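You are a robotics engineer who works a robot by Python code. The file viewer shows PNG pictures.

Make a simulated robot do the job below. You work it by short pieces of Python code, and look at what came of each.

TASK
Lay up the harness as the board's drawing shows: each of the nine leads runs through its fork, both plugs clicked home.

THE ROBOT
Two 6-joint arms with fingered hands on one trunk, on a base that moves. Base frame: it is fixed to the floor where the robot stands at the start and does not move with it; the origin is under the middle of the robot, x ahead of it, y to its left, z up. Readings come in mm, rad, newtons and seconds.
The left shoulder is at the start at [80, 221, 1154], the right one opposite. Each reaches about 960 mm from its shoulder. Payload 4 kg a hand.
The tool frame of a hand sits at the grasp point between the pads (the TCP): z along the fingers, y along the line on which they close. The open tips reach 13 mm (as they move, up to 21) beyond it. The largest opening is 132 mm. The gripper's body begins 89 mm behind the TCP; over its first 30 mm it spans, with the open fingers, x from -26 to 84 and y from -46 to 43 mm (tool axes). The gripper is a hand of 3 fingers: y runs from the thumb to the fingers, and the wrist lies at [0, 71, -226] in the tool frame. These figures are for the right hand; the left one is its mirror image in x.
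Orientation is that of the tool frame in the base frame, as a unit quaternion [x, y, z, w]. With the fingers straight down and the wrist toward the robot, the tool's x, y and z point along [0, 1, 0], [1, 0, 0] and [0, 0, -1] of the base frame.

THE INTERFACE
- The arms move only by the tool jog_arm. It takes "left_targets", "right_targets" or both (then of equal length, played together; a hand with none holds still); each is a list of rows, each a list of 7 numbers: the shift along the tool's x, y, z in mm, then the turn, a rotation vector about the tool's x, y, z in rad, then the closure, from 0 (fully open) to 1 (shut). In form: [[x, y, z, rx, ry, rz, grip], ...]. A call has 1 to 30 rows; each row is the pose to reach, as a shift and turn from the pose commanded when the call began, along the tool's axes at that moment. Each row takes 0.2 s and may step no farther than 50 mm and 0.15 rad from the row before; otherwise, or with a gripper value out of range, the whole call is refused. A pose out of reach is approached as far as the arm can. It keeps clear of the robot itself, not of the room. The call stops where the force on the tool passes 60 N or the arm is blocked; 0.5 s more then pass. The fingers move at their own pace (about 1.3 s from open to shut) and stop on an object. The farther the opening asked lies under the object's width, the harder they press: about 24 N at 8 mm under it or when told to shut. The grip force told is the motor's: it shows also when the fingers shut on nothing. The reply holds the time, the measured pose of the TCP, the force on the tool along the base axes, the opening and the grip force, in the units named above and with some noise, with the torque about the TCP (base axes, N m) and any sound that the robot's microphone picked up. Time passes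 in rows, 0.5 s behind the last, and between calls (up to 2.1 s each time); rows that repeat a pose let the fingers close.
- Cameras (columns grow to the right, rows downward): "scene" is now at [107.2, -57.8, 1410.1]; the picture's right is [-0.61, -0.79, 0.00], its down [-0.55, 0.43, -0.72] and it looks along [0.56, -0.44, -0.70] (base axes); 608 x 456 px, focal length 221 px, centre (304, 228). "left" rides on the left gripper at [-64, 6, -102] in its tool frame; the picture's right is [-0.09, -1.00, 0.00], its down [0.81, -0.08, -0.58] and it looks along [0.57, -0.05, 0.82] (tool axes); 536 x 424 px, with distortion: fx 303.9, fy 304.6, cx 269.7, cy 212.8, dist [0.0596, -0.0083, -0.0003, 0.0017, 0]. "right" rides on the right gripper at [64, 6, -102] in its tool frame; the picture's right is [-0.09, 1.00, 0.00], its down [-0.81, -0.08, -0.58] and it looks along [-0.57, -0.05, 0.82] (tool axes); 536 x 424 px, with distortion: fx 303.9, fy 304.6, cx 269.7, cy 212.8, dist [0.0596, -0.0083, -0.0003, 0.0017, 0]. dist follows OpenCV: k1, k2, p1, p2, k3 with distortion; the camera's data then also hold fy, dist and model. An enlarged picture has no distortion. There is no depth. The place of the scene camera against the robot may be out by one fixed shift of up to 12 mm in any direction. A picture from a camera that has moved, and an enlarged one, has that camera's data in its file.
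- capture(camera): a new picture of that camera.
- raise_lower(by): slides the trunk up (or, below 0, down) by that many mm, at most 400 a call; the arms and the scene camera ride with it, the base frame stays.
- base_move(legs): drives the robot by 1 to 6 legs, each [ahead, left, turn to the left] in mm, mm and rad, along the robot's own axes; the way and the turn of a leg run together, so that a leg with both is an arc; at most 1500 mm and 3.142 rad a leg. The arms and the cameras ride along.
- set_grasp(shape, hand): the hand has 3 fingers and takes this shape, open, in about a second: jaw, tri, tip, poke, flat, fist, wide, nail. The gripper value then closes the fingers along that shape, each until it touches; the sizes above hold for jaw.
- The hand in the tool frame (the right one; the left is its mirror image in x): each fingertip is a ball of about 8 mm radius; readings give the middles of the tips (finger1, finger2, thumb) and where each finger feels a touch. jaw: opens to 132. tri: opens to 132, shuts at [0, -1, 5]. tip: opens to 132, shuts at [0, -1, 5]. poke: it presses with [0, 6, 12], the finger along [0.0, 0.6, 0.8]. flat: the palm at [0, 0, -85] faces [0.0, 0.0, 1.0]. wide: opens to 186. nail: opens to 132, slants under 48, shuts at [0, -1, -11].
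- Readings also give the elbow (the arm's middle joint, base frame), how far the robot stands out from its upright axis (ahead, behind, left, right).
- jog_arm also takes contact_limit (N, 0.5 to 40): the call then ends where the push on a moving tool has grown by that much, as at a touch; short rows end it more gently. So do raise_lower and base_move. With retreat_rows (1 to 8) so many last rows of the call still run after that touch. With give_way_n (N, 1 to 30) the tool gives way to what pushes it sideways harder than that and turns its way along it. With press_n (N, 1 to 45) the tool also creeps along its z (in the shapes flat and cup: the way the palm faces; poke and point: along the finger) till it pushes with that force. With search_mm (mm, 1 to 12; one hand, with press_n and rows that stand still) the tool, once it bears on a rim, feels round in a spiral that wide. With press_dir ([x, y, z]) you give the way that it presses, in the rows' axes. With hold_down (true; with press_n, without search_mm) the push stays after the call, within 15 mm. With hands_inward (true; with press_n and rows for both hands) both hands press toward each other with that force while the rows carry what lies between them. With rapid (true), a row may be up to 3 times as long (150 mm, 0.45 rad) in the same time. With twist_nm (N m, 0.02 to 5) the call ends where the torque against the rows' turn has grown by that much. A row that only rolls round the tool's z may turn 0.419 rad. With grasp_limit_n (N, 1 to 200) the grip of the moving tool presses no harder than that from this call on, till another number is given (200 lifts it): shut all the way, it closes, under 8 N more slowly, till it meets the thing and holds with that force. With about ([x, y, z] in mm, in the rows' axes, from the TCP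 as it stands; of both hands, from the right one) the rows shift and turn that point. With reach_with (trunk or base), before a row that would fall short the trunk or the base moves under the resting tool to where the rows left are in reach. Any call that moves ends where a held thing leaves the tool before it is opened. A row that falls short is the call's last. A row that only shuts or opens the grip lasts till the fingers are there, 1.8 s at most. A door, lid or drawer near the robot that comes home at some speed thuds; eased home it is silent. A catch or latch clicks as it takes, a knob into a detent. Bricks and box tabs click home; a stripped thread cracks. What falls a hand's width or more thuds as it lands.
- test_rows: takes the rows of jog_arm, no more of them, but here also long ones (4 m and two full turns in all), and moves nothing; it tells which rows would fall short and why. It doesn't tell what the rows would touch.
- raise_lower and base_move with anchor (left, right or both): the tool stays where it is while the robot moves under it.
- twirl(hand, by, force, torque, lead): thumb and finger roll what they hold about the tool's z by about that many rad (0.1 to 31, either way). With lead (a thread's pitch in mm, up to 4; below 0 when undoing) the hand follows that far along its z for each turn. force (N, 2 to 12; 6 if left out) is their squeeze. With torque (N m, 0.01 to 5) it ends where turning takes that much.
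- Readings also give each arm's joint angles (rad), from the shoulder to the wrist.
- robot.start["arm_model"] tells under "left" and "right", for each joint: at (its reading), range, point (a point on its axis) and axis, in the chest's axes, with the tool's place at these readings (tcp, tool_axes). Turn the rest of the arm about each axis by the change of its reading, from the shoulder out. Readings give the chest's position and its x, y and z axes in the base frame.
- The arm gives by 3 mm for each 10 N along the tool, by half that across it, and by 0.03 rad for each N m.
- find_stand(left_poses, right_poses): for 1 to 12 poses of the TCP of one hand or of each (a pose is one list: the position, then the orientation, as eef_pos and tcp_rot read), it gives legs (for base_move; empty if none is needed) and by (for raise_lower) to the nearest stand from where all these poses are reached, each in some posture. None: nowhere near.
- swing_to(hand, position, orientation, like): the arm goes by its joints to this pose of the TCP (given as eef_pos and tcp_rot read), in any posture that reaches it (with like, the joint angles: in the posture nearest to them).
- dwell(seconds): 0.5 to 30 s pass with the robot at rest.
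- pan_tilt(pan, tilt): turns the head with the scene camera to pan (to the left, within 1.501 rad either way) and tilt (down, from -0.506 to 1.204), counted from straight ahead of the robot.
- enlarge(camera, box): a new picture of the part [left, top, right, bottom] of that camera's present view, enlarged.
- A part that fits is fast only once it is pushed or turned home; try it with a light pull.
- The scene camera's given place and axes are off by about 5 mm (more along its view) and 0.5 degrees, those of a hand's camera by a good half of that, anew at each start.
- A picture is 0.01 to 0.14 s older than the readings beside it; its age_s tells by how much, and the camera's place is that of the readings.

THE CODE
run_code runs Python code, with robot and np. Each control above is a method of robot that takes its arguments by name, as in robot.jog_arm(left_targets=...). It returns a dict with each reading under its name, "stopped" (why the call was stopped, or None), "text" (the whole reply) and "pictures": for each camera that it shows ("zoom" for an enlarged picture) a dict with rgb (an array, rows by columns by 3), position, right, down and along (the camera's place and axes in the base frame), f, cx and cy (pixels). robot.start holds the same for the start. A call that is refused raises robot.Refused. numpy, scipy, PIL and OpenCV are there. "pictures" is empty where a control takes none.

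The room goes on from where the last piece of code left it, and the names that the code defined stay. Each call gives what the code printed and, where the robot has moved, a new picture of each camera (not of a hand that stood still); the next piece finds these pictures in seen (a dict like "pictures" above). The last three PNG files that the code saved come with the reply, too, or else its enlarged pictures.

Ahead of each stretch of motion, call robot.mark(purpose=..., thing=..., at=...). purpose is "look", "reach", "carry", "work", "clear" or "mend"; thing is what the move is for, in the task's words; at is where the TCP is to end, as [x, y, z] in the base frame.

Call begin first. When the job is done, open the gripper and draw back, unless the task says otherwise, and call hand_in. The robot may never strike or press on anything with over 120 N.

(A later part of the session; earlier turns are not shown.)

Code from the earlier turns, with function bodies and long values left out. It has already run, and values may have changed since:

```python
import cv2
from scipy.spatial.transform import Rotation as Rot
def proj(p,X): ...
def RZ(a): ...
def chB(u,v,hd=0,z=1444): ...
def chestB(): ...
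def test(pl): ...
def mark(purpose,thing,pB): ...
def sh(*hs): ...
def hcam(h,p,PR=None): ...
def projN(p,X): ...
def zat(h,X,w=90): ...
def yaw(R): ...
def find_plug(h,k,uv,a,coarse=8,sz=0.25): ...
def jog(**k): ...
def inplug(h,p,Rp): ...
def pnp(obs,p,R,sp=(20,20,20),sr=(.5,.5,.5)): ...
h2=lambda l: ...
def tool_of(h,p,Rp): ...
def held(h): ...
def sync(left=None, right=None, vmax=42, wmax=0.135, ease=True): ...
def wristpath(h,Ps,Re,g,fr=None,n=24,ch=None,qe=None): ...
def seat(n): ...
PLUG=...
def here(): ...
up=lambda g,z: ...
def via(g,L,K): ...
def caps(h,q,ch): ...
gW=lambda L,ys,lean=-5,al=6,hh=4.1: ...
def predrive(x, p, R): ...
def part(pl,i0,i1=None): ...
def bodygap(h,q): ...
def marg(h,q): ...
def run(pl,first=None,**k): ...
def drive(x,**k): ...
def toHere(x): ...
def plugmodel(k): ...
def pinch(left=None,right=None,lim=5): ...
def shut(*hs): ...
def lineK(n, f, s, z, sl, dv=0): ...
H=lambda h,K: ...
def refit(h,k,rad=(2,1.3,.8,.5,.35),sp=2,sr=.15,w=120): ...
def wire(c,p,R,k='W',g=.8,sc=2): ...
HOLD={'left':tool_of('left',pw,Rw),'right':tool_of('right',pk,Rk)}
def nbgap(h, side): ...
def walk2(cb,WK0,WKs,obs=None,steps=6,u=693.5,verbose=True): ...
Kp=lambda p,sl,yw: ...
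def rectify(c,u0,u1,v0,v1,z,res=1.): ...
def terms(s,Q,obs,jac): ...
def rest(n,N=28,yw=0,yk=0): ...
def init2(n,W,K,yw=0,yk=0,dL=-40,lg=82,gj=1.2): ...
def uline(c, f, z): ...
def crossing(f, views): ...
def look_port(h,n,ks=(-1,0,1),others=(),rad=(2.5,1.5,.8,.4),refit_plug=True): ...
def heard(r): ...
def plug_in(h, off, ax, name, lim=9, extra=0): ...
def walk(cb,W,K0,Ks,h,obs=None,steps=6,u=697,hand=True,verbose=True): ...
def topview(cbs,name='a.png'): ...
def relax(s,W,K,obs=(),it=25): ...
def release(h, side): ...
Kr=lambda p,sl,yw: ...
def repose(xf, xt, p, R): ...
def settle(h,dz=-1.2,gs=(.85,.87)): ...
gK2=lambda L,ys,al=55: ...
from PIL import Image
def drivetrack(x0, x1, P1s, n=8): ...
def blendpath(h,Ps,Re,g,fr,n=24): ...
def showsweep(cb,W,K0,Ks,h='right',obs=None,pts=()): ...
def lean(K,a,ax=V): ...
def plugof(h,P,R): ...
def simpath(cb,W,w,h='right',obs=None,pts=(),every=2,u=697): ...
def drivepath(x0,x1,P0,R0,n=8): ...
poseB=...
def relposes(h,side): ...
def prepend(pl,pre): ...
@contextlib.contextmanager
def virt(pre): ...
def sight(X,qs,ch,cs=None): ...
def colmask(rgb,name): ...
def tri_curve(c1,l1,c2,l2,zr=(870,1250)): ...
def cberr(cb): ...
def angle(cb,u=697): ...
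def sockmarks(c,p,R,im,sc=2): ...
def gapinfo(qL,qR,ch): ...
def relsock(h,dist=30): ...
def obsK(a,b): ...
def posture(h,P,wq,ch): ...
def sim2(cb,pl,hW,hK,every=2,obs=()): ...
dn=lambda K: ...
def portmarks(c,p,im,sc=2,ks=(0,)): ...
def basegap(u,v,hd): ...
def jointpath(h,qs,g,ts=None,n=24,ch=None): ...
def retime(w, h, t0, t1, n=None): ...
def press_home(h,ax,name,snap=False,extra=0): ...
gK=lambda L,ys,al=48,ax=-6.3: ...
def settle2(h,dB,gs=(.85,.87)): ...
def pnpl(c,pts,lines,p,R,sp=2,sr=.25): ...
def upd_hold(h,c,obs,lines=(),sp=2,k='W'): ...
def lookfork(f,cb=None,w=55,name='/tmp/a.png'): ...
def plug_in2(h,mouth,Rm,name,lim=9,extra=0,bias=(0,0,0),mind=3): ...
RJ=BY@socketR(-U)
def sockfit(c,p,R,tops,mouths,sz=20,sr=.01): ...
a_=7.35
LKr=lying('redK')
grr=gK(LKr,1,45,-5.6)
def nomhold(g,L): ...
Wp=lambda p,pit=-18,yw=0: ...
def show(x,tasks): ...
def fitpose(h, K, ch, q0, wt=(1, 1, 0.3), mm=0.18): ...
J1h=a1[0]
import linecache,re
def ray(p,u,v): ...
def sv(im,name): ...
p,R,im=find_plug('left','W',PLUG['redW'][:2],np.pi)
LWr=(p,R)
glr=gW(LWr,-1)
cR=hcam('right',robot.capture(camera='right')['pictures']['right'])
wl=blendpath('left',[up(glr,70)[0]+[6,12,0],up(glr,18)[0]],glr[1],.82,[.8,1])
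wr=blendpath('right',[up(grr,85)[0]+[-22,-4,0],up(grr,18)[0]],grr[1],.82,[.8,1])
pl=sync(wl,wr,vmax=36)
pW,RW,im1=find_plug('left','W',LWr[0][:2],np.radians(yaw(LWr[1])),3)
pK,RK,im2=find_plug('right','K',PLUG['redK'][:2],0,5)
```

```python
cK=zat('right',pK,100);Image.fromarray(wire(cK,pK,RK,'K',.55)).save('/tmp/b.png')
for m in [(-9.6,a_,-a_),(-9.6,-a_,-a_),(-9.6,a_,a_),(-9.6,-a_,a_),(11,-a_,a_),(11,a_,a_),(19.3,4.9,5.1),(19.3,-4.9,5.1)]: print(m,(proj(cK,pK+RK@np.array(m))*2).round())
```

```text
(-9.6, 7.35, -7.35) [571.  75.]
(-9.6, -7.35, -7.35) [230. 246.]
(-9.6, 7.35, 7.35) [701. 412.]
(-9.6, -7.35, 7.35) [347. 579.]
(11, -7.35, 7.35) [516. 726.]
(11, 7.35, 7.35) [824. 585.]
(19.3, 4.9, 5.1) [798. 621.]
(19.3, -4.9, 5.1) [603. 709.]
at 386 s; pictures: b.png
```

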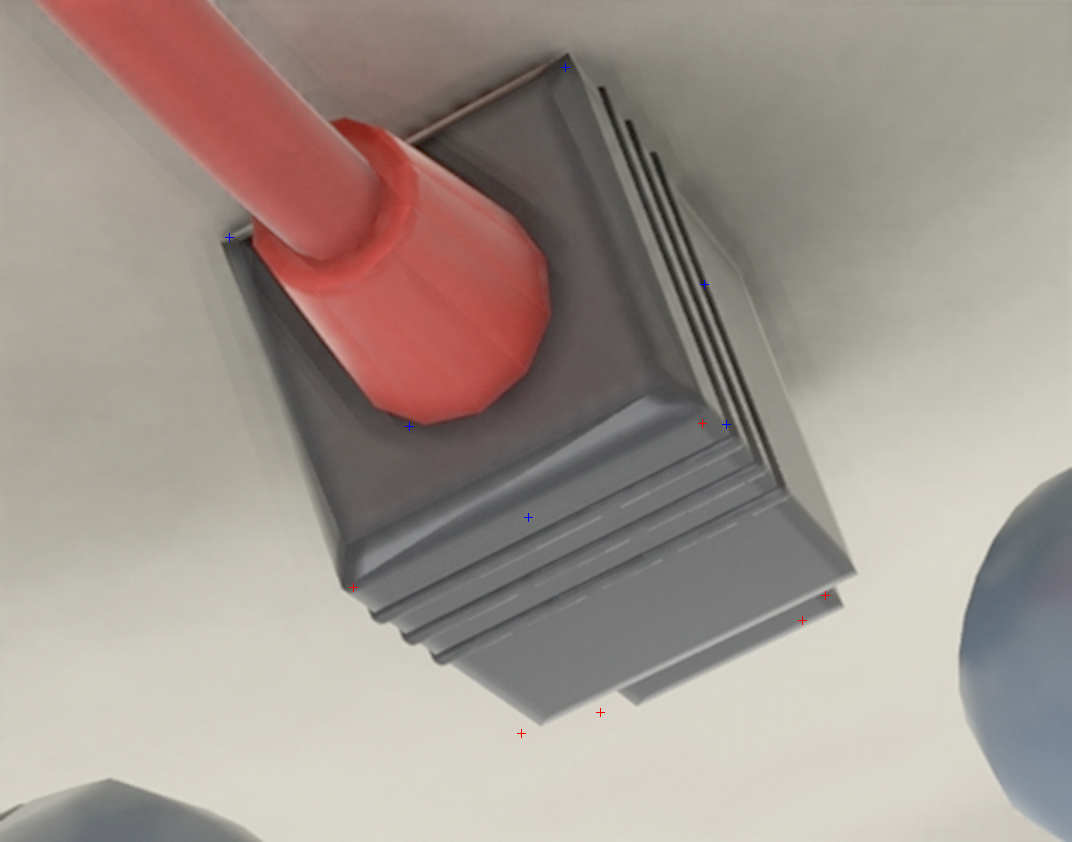

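```python
pts=[((-9.6,a_,-a_),(569,52)),((-9.6,-a_,-a_),(220,241)),((-9.6,-a_,a_),(343,587)),((-9.6,a_,a_),(705,402)),((11,-a_,a_),(540,725)),((11,a_,a_),(858,573)),((19.3,4.9,5.1),(844,606)),((19.3,-4.9,5.1),(636,706))]
p2,R2=pnp([(cK,h2(pts))],pK,RK,(20,20,1),(.02,.02,.5));print(p2.round(1),yaw(R2),R2.round(3))
LKr=(p2,RZ(np.radians(yaw(R2))));LWr=(pW,RW)
glr=gW(LWr,-1); grr=gK(LKr,1,45,-5.6); print(glr[0].round(1),grr[0].round(1))
```

```text
pnp rms mm 0.09
[1056.2 -185.4  859.3] 1.0067656203367823 [[ 1.    -0.018 -0.002]
 [ 0.018  1.     0.002]
 [ 0.002 -0.002  1.   ]]
[ 617.4 -186.2  865.1] [1051.6 -187.2  869.4]
at 386 s; pictures: none, as the robot has not moved
```

```python
mark('reach','red lead, both plugs',glr[0]);r=pinch(left=glr,right=grr)
for h,g,L in(('left',glr,LWr),('right',grr,LKr)): print(h,(g[0]-poseB(h)[0]).round(1));inplug(h,*L)
cW=zat('left',LWr[0],110);cK=zat('right',LKr[0],110)
Image.fromarray(wire(cW,*LWr,'W',.9)).save('/tmp/a.png');Image.fromarray(wire(cK,*LKr,'K',.55)).save('/tmp/b.png')
```

```text
['stops so far: 1']
t 387.1 left [ 618.6 -187.6  866.9] F [ 0.6  0.4 -0.1] w 24.8 gf 0.1 tips [[-12.3, 19.6, 5.0], [12.0, 20.8, 6.1], [0.1, -21.1, 3.7]] []
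t 387.1 right [1050.5 -188.   870.2] F [ 1.7 -1.7  2.2] w 21.9 gf 0.1 tips [[12.1, 18.7, 5.8], [-12.2, 20.3, 5.8], [-0.2, -21.2, 4.1]] [('right_touch', [None, None, [4.6, -23.2, 15.2]])]
left [-1.1  1.3 -1.8]
left tips [[-26.0, -14.4, 4.4], [-2.6, -20.8, 6.3], [-5.1, 22.7, 4.7]] touch []
right [ 1.1  0.7 -0.8]
right tips [[-4.5, 19.4, 3.8], [11.8, 11.6, 20.2], [-8.6, -22.2, 2.5]] touch [None, None, [-4.4, -22.3, -9.0]]
at 387 s; pictures: scene, right, left, a.png, b.png
```

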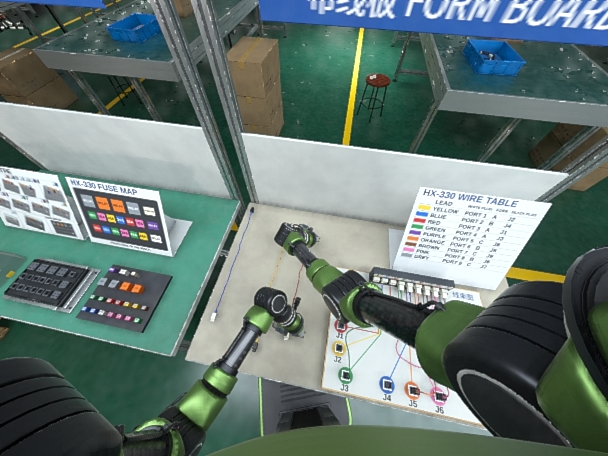

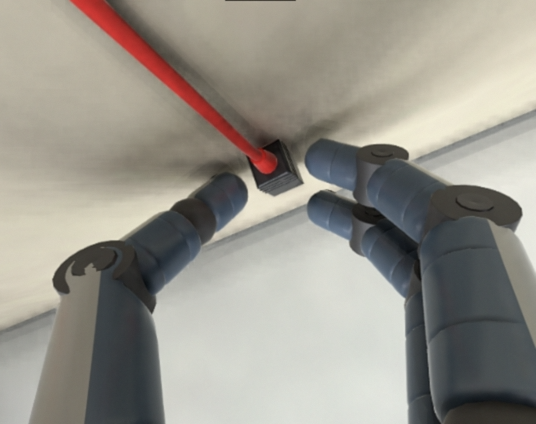

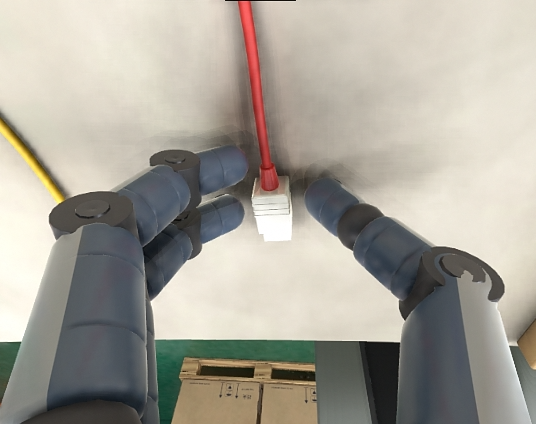

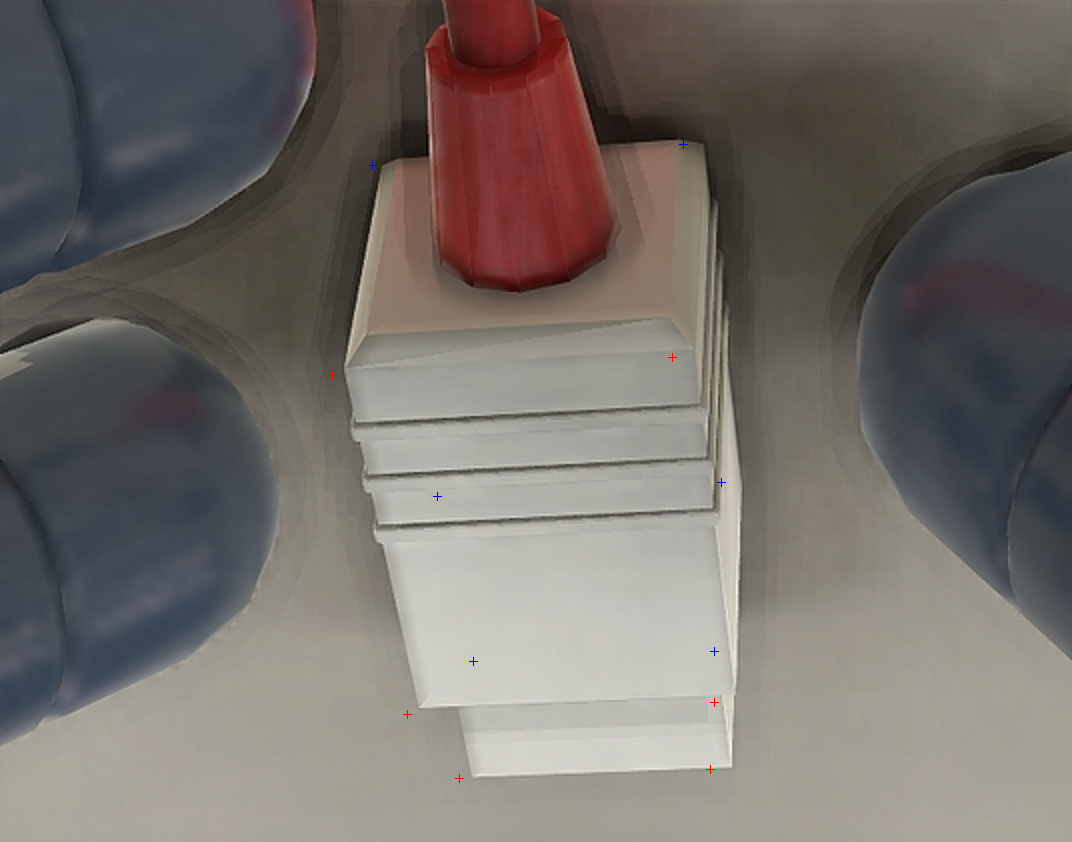

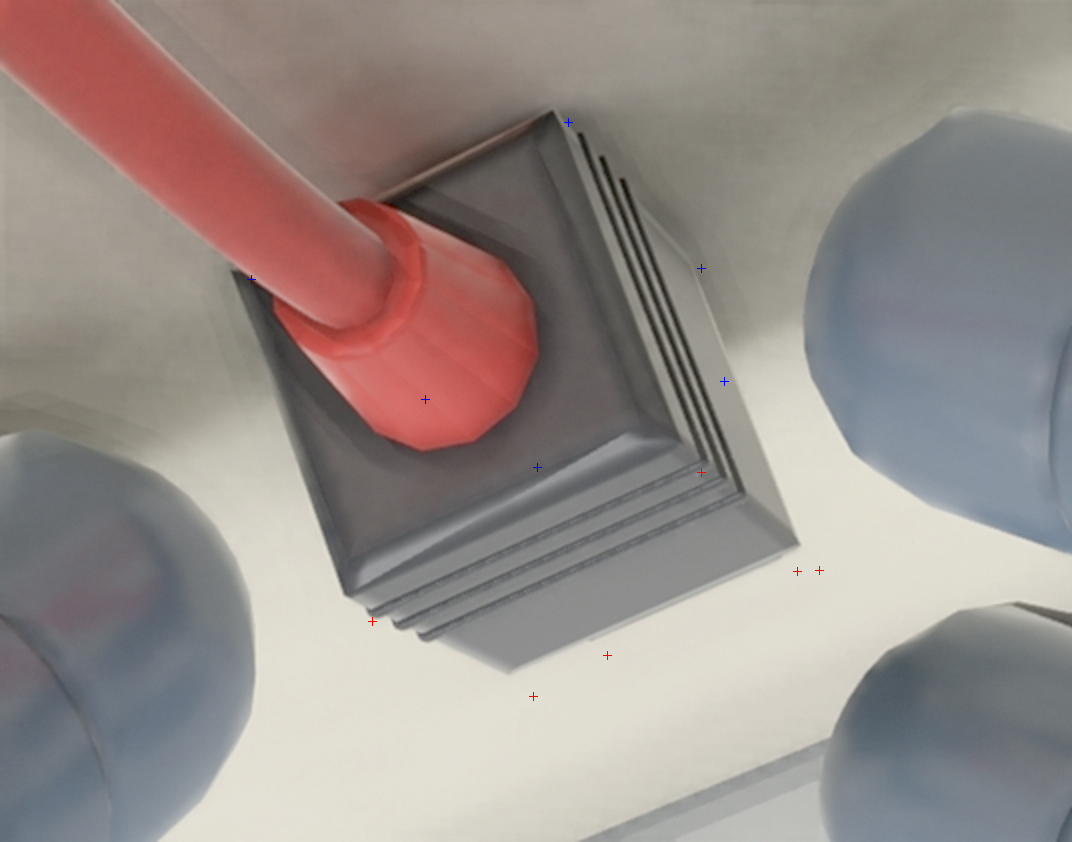

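```python
def corners(c,p,R,obs):
    # obs: ((x,|y|,z),pixel at 2x); the sign of y is taken from the nearer predicted corner
    out=[]
    for (x,y,z),q in obs:
        ms=[(x,y,z),(x,-y,z)];out.append((ms[int(np.argmin([np.linalg.norm(proj(c,p+R@np.array(m))*2-np.array(q)) for m in ms]))],q))
    return out
oW=corners(cW,*LWr,[((-9.6,7.3,7.8),(345,367)),((-9.6,7.3,7.8),(695,349)),((11,7.3,7.8),(420,708)),((11,7.3,7.8),(735,693)),((19.3,6.3,4.2),(472,777)),((19.3,6.3,4.2),(732,767)),((-9.6,7.3,-7.8),(381,162)),((-9.6,7.3,-7.8),(704,142))])
pW,RW=pnp([(cW,h2(oW))],*LWr,(3,3,3),(.02,.02,.1));print(pW.round(1),yaw(RW))
oK=corners(cK,*LKr,[((-9.6,a_,-a_),(554,109)),((-9.6,a_,-a_),(232,270)),((-9.6,a_,a_),(343,593)),((-9.6,a_,a_),(680,443)),((11,a_,a_),(509,674)),((11,a_,a_),(801,545))])
pK,RK=pnp([(cK,h2(oK))],*LKr,(3,3,3),(.02,.02,.1));print(pK.round(1),yaw(RK))
LWr=(pW,RZ(np.radians(yaw(RW))));LKr=(pK,RZ(np.radians(yaw(RK))));glr=gW(LWr,-1);grr=gK(LKr,1,45,-5.6)
for h,g,L in(('left',glr,LWr),('right',grr,LKr)): print(h,(g[0]-poseB(h)[0]).round(1),np.degrees(Rot.from_matrix(g[1]@poseB(h)[1].T).as_rotvec()).round(1));inplug(h,*L)
```

```text
pnp rms mm 0.15
[ 608.7 -185.8  857.4] 179.65304247456731
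pnp rms mm 0.04
[1055.4 -185.7  858.5] 0.9625103569586737
left [-0.8  0.5 -1.7] [ 0.1 -0.1 -0.1]
left tips [[-25.6, -15.1, 4.3], [-2.2, -21.6, 6.2], [-4.7, 21.9, 4.6]] touch []
right [ 0.3  0.4 -1.6] [-0.   0.1  0.5]
right tips [[-3.7, 19.7, 4.6], [12.6, 11.9, 21.0], [-7.7, -21.9, 3.3]] touch [None, None, [-3.5, -22.0, -8.3]]
at 387 s; pictures: none, as the robot has not moved
```

```python
mark('reach','red lead, both plugs',glr[0])
r=jog(left_targets=settle2('left',(-.8,.5,-2.7)),right_targets=settle2('right',(.3,.4,-1.6),(.86,.88)));sh()
for h,L in(('left',LWr),('right',LKr)): HOLD[h]=tool_of(h,*L);inplug(h,*L)
cW=zat('left',LWr[0],110);cK=zat('right',LKr[0],110)
Image.fromarray(wire(cW,*LWr,'W',.9)).save('/tmp/a.png');Image.fromarray(wire(cK,*LKr,'K',.55)).save('/tmp/b.png')
```

```text
['stops so far: 1']
t 388.7 left [ 617.6 -185.8  863.6] F [-1.2  0.4  2.4] w 16.7 gf 24.2 tips [[-12.0, 13.0, 4.4], [12.3, 14.6, 4.5], [-0.3, -10.0, 0.7]] [('left_touch', [[-12.2, 7.8, 4.9], [11.2, 9.0, 3.1], [1.2, -5.4, 2.6]])]
t 388.7 right [1049.6 -186.8  868.5] F [0.9 0.2 3.1] w 14.3 gf 23.8 tips [[12.1, 14.1, 4.2], [-11.2, 3.0, -0.2], [-0.6, -8.4, 1.2]] [('right_touch', [[9.3, 8.6, 3.0], [-6.8, -0.4, 9.1], [2.2, -4.4, 0.5]])]
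left tips [[-22.9, -10.5, 1.2], [0.3, -17.3, 4.2], [-6.9, 9.7, 4.9]] touch [[-21.9, -5.5, 0.4], [0.3, -11.5, 5.1], [-6.3, 4.7, 3.5]]
right tips [[-6.9, 16.7, 2.8], [2.1, -2.5, 18.3], [-6.9, -9.0, 7.3]] touch [[-7.4, 10.5, 4.0], [4.9, -4.0, 7.9], [-8.1, -4.2, 7.0]]
at 389 s; pictures: scene, right, left, a.png, b.png
```

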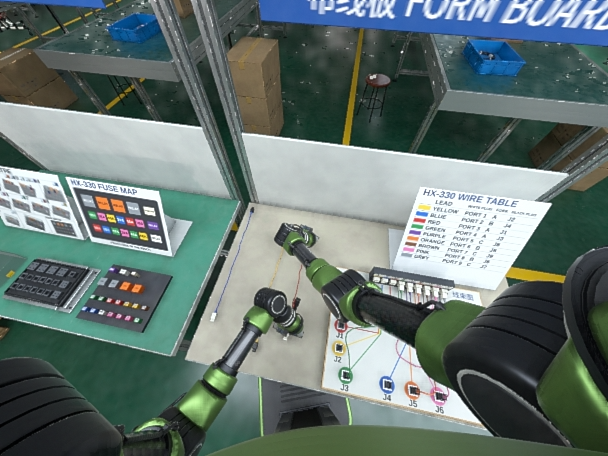

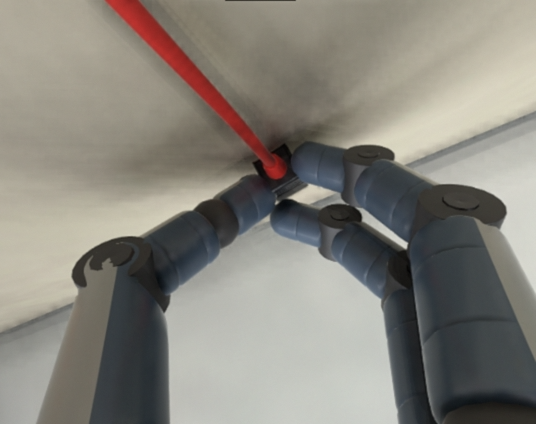

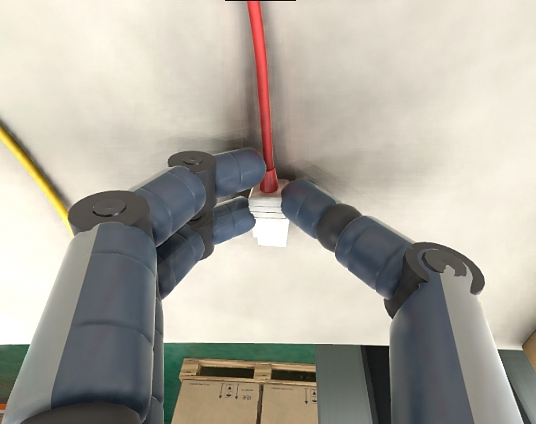

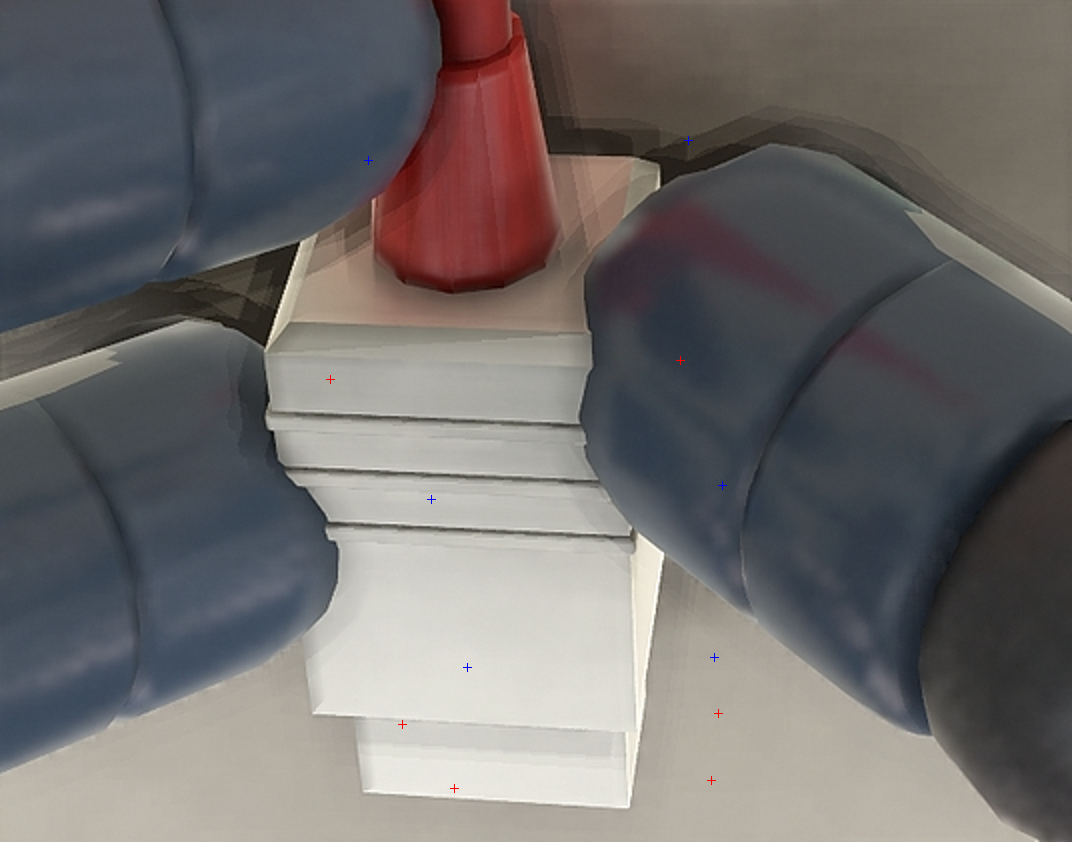

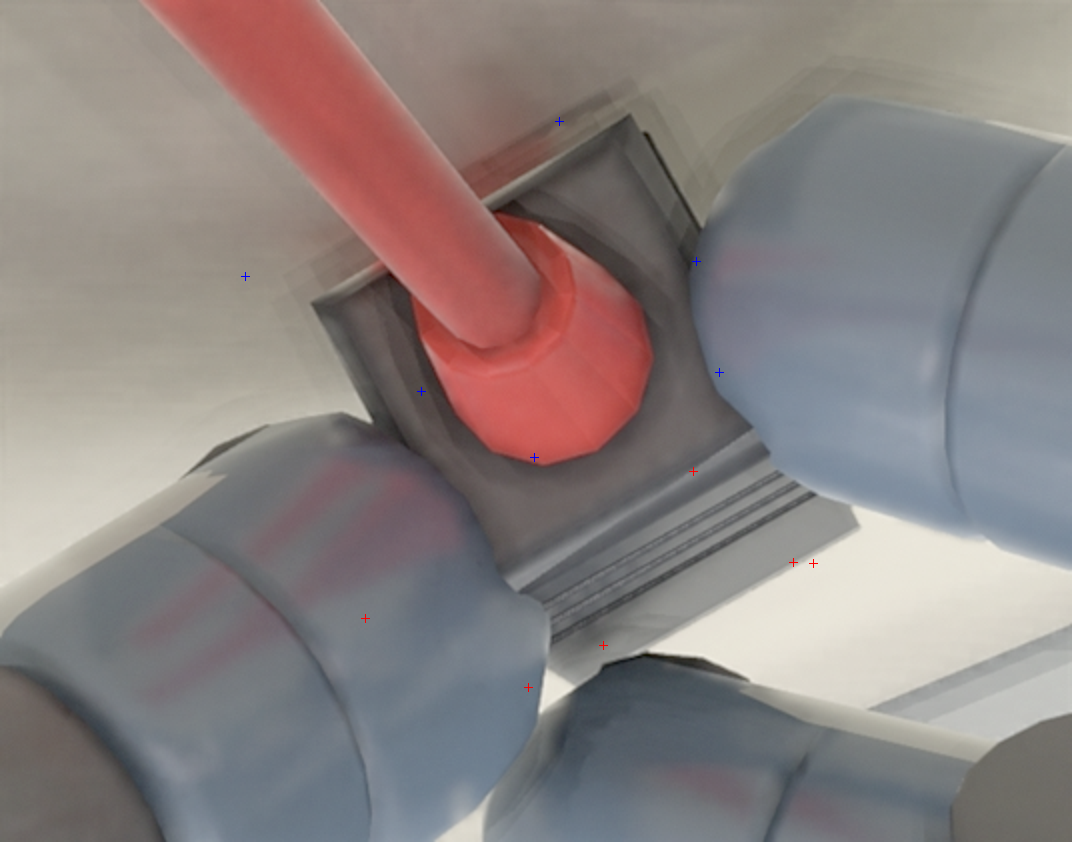

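```python
oW=[((-9.6,-7.3,7.8),(265,350)),((11,-7.3,7.8),(313,713)),((11,7.3,7.8),(635,731)),((19.3,-6.3,4.2),(362,792)),((19.3,6.3,4.2),(629,808)),((-9.6,7.3,-7.8),(661,163)),((-11,-6.1,6.6),(290,323))]
print([(proj(cW,LWr[0]+LWr[1]@np.array(m))*2).round() for m,q in oW])
im=upd_hold('left',cW,oW,sp=4,k='W');Image.fromarray(im).save('/tmp/a.png')
oK=[((-9.6,a_,-a_),(631,114)),((-9.6,-a_,-a_),(311,303)),((11,a_,a_),(860,526)),((11,-a_,a_),(577,686)),((-11,0,0),(540,352))]
im=upd_hold('right',cK,oK[:4],lines=[((-9.6,-a_,a_),(-9.6,a_,a_),[(530,593),(762,452)]),((-9.6,-a_,-a_),(-9.6,-a_,a_),[(370,412)])],sp=4,k='K');Image.fromarray(im).save('/tmp/b.png')
print(held('left'),held('right'))
```

```text
[array([328., 380.]), array([401., 725.]), array([719., 714.]), array([453., 789.]), array([712., 781.]), array([689., 139.]), array([355., 333.])]
rms 0.20
left [-0.3 -2.6  0.5] [ 4.8 -2.1 -3.3]
left tips [[-22.1, -9.1, 2.3], [1.5, -14.3, 4.9], [-7.2, 12.2, 3.6]] touch [[-21.4, -4.1, 1.0], [1.3, -8.4, 5.3], [-6.3, 7.2, 2.6]]
rms 0.06
right [-0.6  2.7  1.2] [-7.8  3.3 -6.1]
right tips [[-7.9, 12.9, 3.1], [2.4, -7.2, 16.4], [-5.3, -13.0, 4.1]] touch [[-7.8, 6.6, 3.4], [5.9, -6.9, 6.2], [-7.0, -8.4, 4.4]]
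(array([ 608.983, -183.21 ,  857.85 ]), array([[-0.997, -0.062,  0.04 ],
       [ 0.065, -0.994,  0.083],
       [ 0.034,  0.085,  0.996]])) (array([1054.78 , -183.011,  859.694]), array([[ 0.994,  0.085,  0.062],
       [-0.093,  0.987,  0.133],
       [-0.05 , -0.138,  0.989]]))
at 389 s; pictures: a.png, b.png
```

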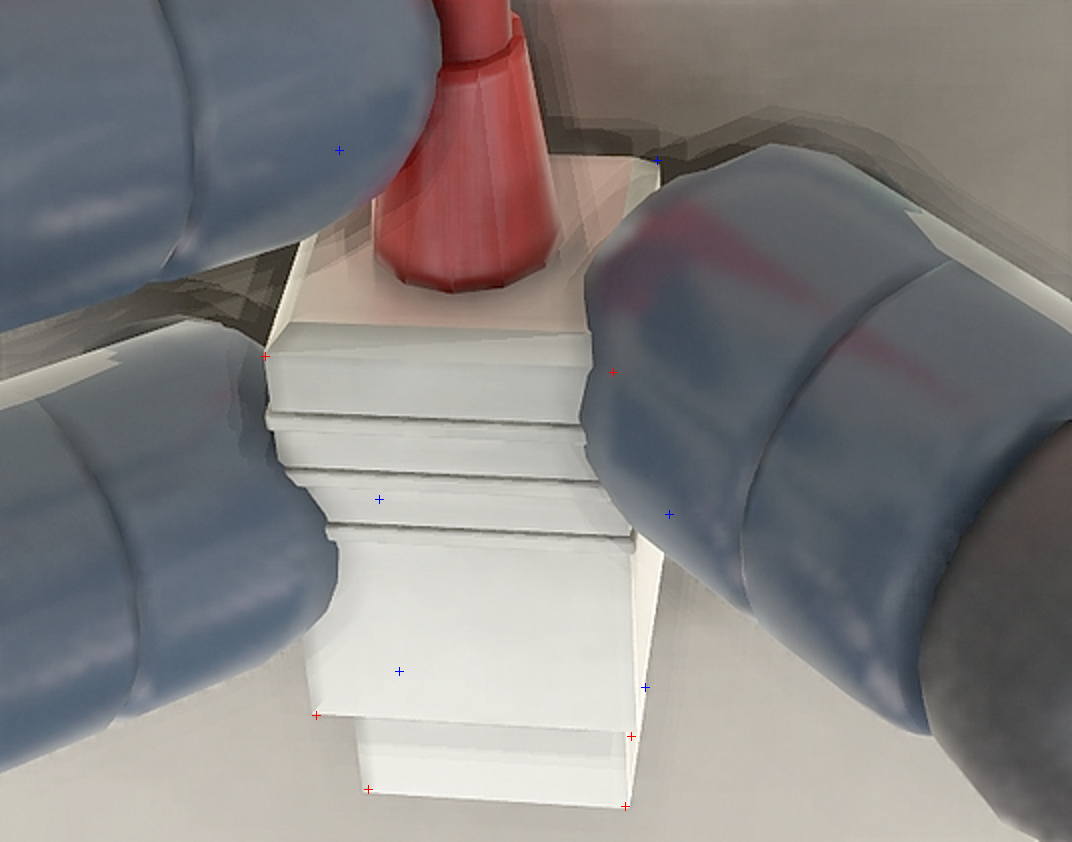

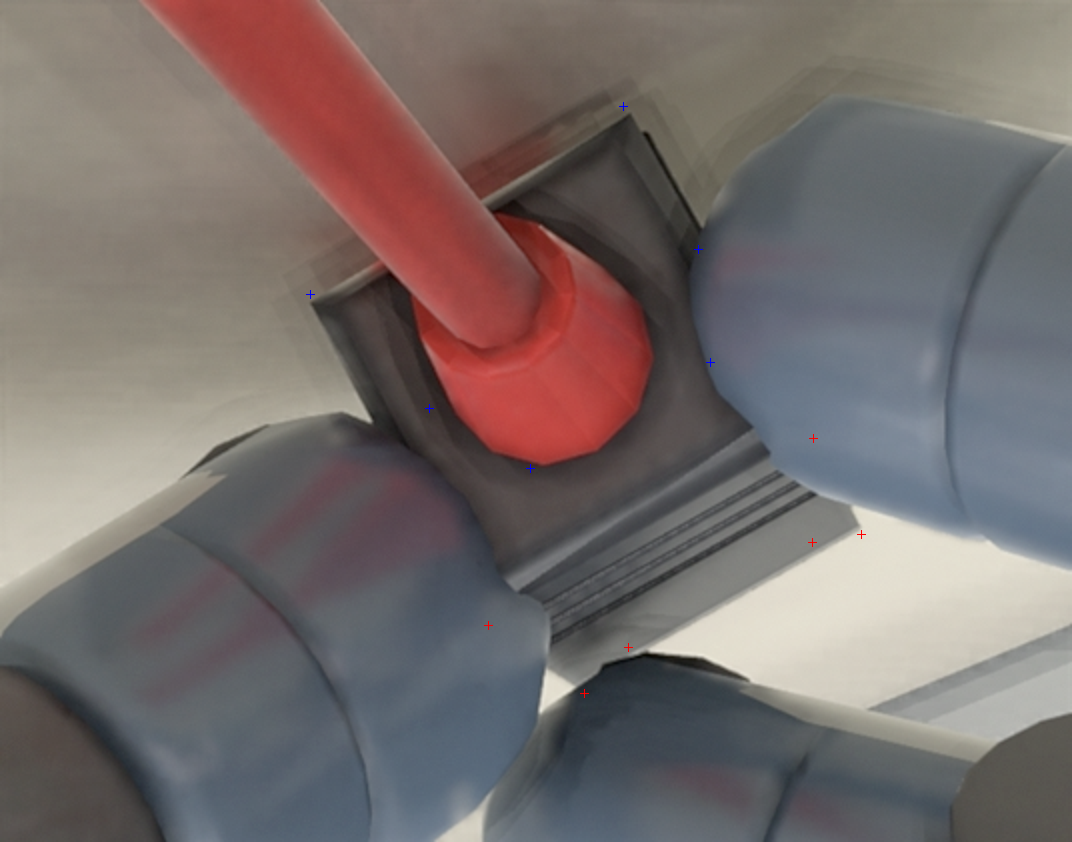

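```python
x0=here();xl=[255,-270,-.73,x0[3]];cl_=chB(*xl);ch=chestB()
A1=fitpose('left',Wp([808,-520,1072],-20),cl_,[-.3,.3,1.4,-.8,-1.8,-.8],wt=(.6,1,.3));B1=fitpose('right',Kp([468,-492,1085],42,-6),cl_,[-.5,-.3,2.3,.6,-1.5,2]);print(gapinfo(A1[0],B1[0],cl_))
fitpose('left',seat(3),cl_,[-.3,.3,1.4,-.8,-1.8,-.8],wt=(5,5,5));fitpose('right',(J1h+[0,0,11],RJ),cl_,[-.9,-.1,1.5,1,-.4,1.2],wt=(5,5,5))
print(drivetrack(x0,xl,[A1[1][0],B1[1][0]]))
Le=repose(xl,x0,*A1[1]);Re=repose(xl,x0,*B1[1]);print(Le[0].round(),Re[0].round())
PL,PR=poseB('left')[0],poseB('right')[0]
def turnpts(PL,PR,Le,Re,ts,zs,Ls,angs,bow=(0,0)):
    M0=(PL+PR)/2;M1=(Le+Re)/2;a0=np.arctan2(*(PR-PL)[1::-1]);a1=np.arctan2(*(Re-Le)[1::-1]);a1=a0+((a1-a0+np.pi)%(2*np.pi)-np.pi);l=[];r=[]
    for t,z,L,f in zip(ts,zs,Ls,angs):
        M=M0+(M1-M0)*t+np.r_[bow,0]*4*t*(1-t);a=a0+(a1-a0)*f;e=np.array([np.cos(a),np.sin(a),0])*L/2
        l.append(np.r_[(M-e)[:2],z]);r.append(np.r_[(M+e)[:2],z+6])
    return l+[Le],r+[Re]
fs=[.0,.12,.35,.6,.82]
l_,r_=turnpts(PL,PR,Le[0],Re[0],[0,.12,.35,.6,.82],[895,950,1000,1035,1058],[426,410,385,365,350],fs,bow=(0,0))
wl=wristpath('left',l_,Le[1],1,[.0,.12,.35,.6,.82,1],qe=A1[0],n=36);wr=wristpath('right',r_,Re[1],1,[.0,.12,.35,.6,.82,1],qe=B1[0],n=36)
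pl=sync(wl,wr,vmax=40)
print(np.c_[pl['left'][0],pl['right'][0]].round()[::2])
cb=init2('red',held('left'),held('right'),dL=-42,lg=80);cbe=sim2(cb,pl,'left','right')
```

```text
left [-0.23  0.07  1.98 -0.61 -1.83 -0.89] m 0.18 [ 808. -520. 1072.] nose [ 0.92 -0.    0.4 ] top [-0.38  0.32  0.87]
right [-0.82 -0.15  2.39  0.17 -1.83  2.43] m 0.18 [ 468. -492. 1085.] nose [-0.64  0.09 -0.76] top [-0.69  0.35  0.63]
(64, 2, 4)
left [-0.16  0.51  0.95 -0.47 -1.76 -0.83] m 0.25 [ 847. -555.  899.] nose [ 1.   -0.01 -0.  ] top [-0. -0.  1.]
right [-1.01 -0.09  1.52  0.58 -0.42  1.66] m 0.63 [ 672. -374.  897.] nose [ 0.  0. -1.] top [-1.    0.01 -0.  ]
[[ 880.   71.  692. -203.   39.]
 [ 904.   -3.  682. -250.   76.]
 [ 919.  -79.  666. -294.  114.]
 [ 924. -156.  645. -336.  133.]
 [ 918. -233.  618. -374.  134.]
 [ 903. -309.  586. -409.  134.]
 [ 877. -382.  550. -439.  133.]
 [ 842. -451.  510. -464.  131.]
 [ 797. -515.  467. -484.  128.]]
[ 880.   71. 1073.] [ 692. -203. 1093.]
left rows 24 ikerr 0.000 marg 0.18 dq 0.14 low 83 qend [-0.23  0.07  1.98 -0.61 -1.83 -0.89]
right rows 24 ikerr 0.000 marg 0.17 dq 0.18 low 25 qend [-0.82 -0.15  2.39  0.17 -1.83  2.43]
armgap 51 at 0
dist [430. 419. 410. 401. 391. 380. 370. 365. 357. 351. 344. 335.]
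[[ 618. -186.  876. 1049. -187.  882.]
 [ 623. -170.  915. 1041. -196.  922.]
 [ 630. -120.  949. 1026. -224.  955.]
 [ 641.  -82.  969. 1007. -245.  975.]
 [ 663.  -36.  989.  977. -268.  995.]
 [ 689.    4. 1007.  941. -281. 1013.]
 [ 724.   40. 1023.  895. -288. 1029.]
 [ 759.   63. 1036.  850. -290. 1042.]
 [ 795.   76. 1047.  804. -280. 1053.]
 [ 827.   83. 1057.  763. -262. 1062.]
 [ 856.   81. 1066.  724. -237. 1077.]
 [ 876.   73. 1072.  697. -209. 1090.]]
1 low [ 833. -182.  858.] T 378 at697 [0. 0.]
3 low [ 846. -169.  876.] T 259 at697 [0. 0.]
5 low [ 844. -158.  897.] T 225 at697 [0. 0.]
7 low [ 830. -143.  908.] T 205 at697 [0. 0.]
9 low [ 829. -131.  921.] T 203 at697 [0. 0.]
11 low [ 827. -121.  929.] T 212 at697 [0. 0.]
13 low [ 819. -100.  940.] T 225 at697 [0. 0.]
15 low [816. -97. 950.] T 236 at697 [0. 0.]
17 low [813. -74. 957.] T 233 at697 [0. 0.]
19 low [811. -68. 965.] T 239 at697 [0. 0.]
21 low [815. -50. 972.] T 243 at697 [0. 0.]
23 low [813. -48. 973.] T 245 at697 [0. 0.]
at 389 s; pictures: none, as the robot has not moved
```

```python
mark('carry','red lead',pl['left'][0][-1]);r=run(pl);sh()
cW=zat('left',held('left')[0],120);cK=zat('right',held('right')[0],110)
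Image.fromarray(wire(cW,*held('left'),'W',.9)).save('/tmp/a.png');Image.fromarray(wire(cK,*held('right'),'K',.55)).save('/tmp/b.png')
```

```text
['stops so far: 1']
t 394.1 left [ 880.3   69.9 1071.4] F [ 0.4  0.1 -0.3] w 16.3 gf 23.7 tips [[-11.3, 11.4, 3.7], [12.3, 14.6, 4.5], [-0.3, -10.0, 0.7]] [('left_touch', [[-11.9, 7.2, 5.0], [10.8, 9.5, 2.6], [1.5, -5.1, 1.4]])]
t 394.1 right [ 696.2 -204.8 1092.9] F [0.6 1.1 0.1] w 9.7 gf 23.7 tips [[12.5, 13.3, 4.8], [-12.2, -1.0, -1.3], [0.5, -10.1, 1.3]] [('right_touch', [[9.2, 8.4, 3.2], None, [2.2, -4.6, 2.2]])]
at 396 s; pictures: scene, right, left, a.png, b.png
```

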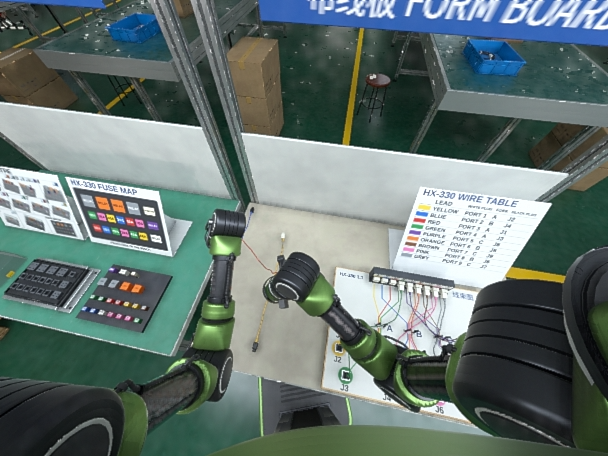

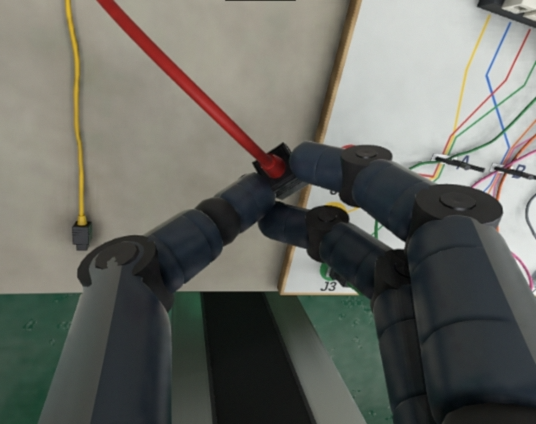

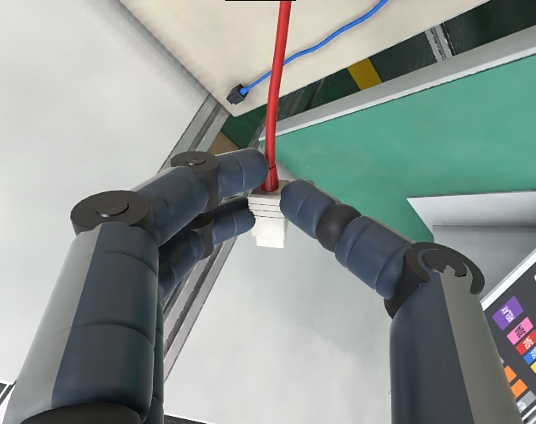

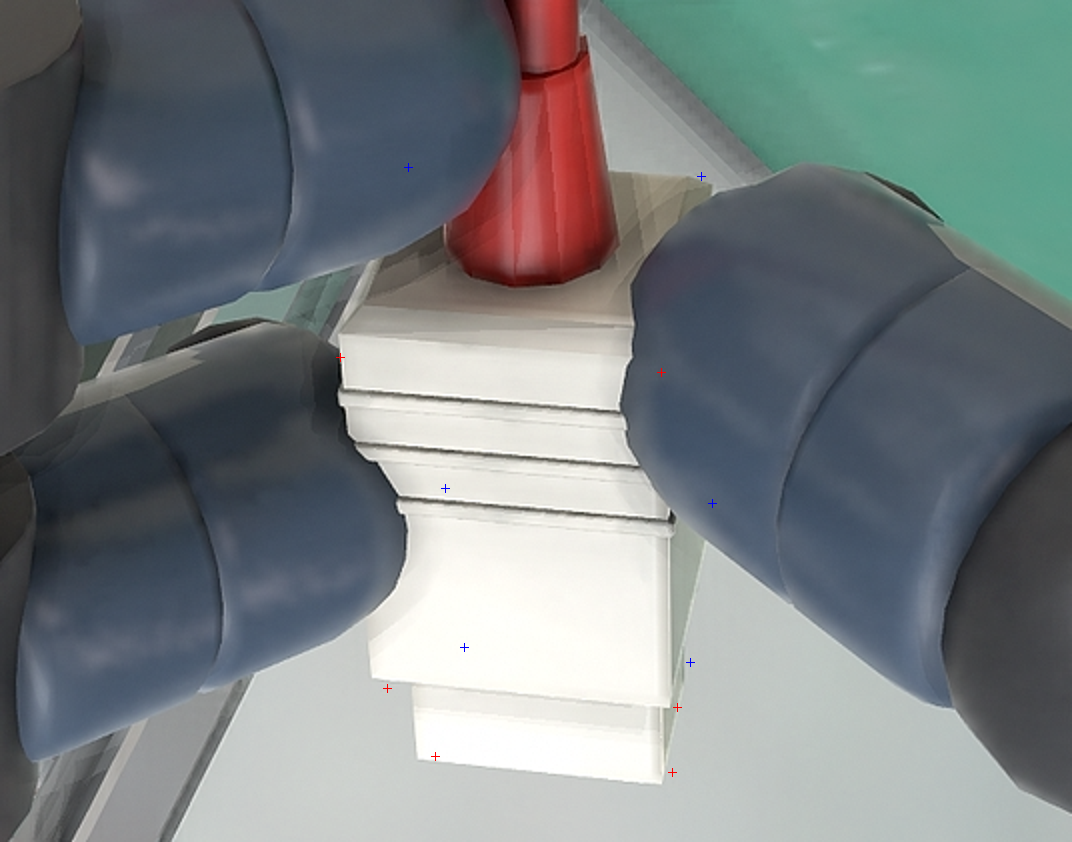

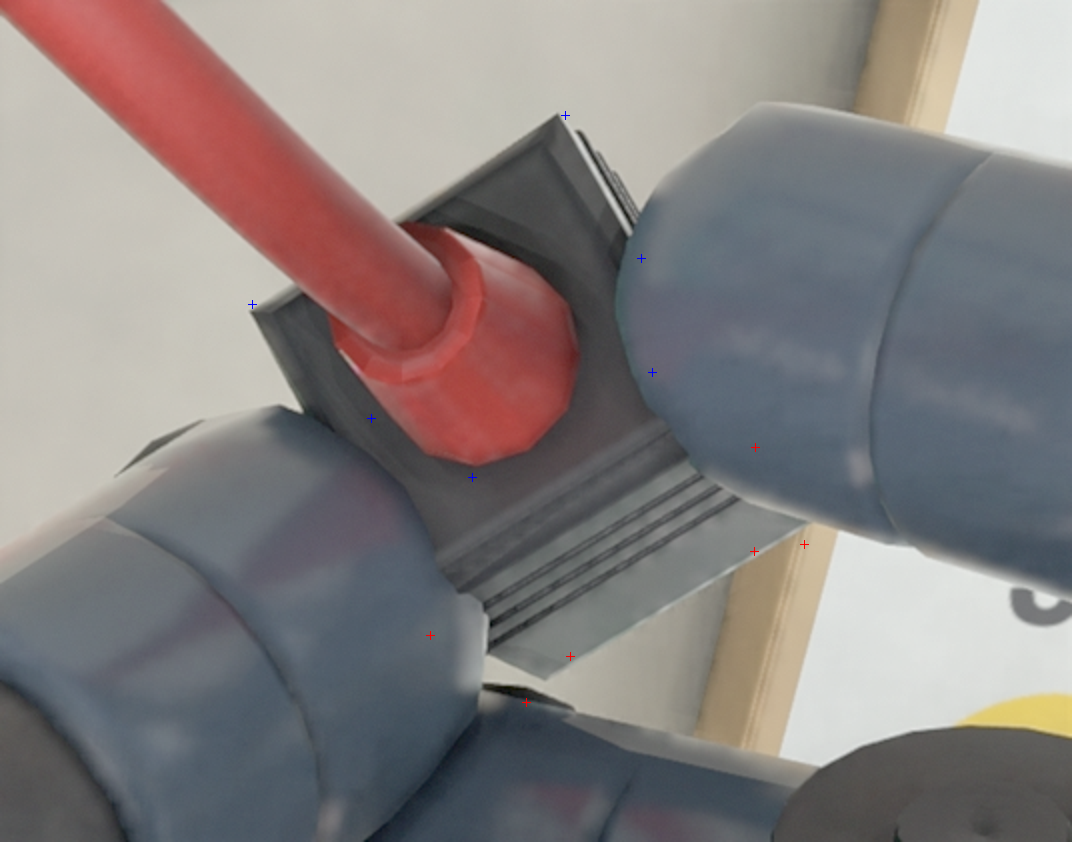

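```python
oW=[((-9.6,-7.3,7.8),(340,331)),((11,-7.3,7.8),(372,678)),((11,7.3,7.8),(671,708)),((19.3,-6.3,4.2),(417,758)),((19.3,6.3,4.2),(662,783)),((-9.6,7.3,-7.8),(711,183))]
im=upd_hold('left',cW,oW,sp=2,k='W')
oK=[((-9.6,a_,-a_),(559,113)),((-9.6,-a_,-a_),(249,312)),((11,-a_,a_),(547,680))]
im=upd_hold('right',cK,oK,lines=[((-9.6,-a_,a_),(-9.6,a_,a_),[(462,591),(680,447)]),((11,-a_,a_),(11,a_,a_),[(803,524)]),((-9.6,-a_,-a_),(-9.6,-a_,a_),[(303,410)])],sp=2,k='K');Image.fromarray(im).save('/tmp/b.png')
mark('carry','red lead, over fork A',A1[1][0]);drive(xl);sh()
cb=init2('red',held('left'),held('right'),dL=-42,lg=80);print(held('left')[0].round(),held('right')[0].round(),cb.at(697))
c=lookfork('A',cb,110)
```

```text
rms 0.12
left [-0.  -0.1 -0.4] [ 1.4 -3.5 -1.2]
left tips [[-20.8, -7.8, 4.6], [2.2, -14.0, 5.5], [-7.2, 12.2, 4.1]] touch [[-20.8, -3.9, 2.6], [1.3, -8.5, 6.3], [-6.0, 7.1, 4.4]]
rms 0.10
right [ 1.   0.4 -0.7] [-0.9 -1.7  3.9]
right tips [[-7.9, 12.5, 3.2], [0.3, -12.1, 16.6], [-8.0, -14.0, 3.3]] touch [[-8.0, 6.5, 4.3], None, [-7.2, -8.3, 3.9]]
drive None [ 253.09 -271.01   -0.73 1521.6 ]
t 399.9 left [ 796.5 -521.1 1072.4] F [-0.9  0.1 -0.6] w 16.1 gf 23.9 tips [[-12.0, 10.8, 2.6], [11.6, 15.0, 4.0], [-0.3, -10.0, 0.7]] [('left_touch', [[-10.5, 6.3, 6.1], [10.8, 8.9, 3.6], [1.0, -4.0, 1.5]])]
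t 399.9 right [ 464.7 -489.8 1093.6] F [ 0.3  0.7 -0.1] w 9.7 gf 24.2 tips [[12.0, 13.0, 3.2], [-12.2, -1.9, -1.4], [0.5, -10.1, 1.3]] [('right_touch', [[9.1, 9.9, 4.4], None, [2.5, -4.0, 2.1]])]
[ 806. -526. 1071.] [ 465. -498. 1084.] [ 697.    -522.111  981.296]
at 401 s; pictures: scene, right, left, b.png, a.png
```

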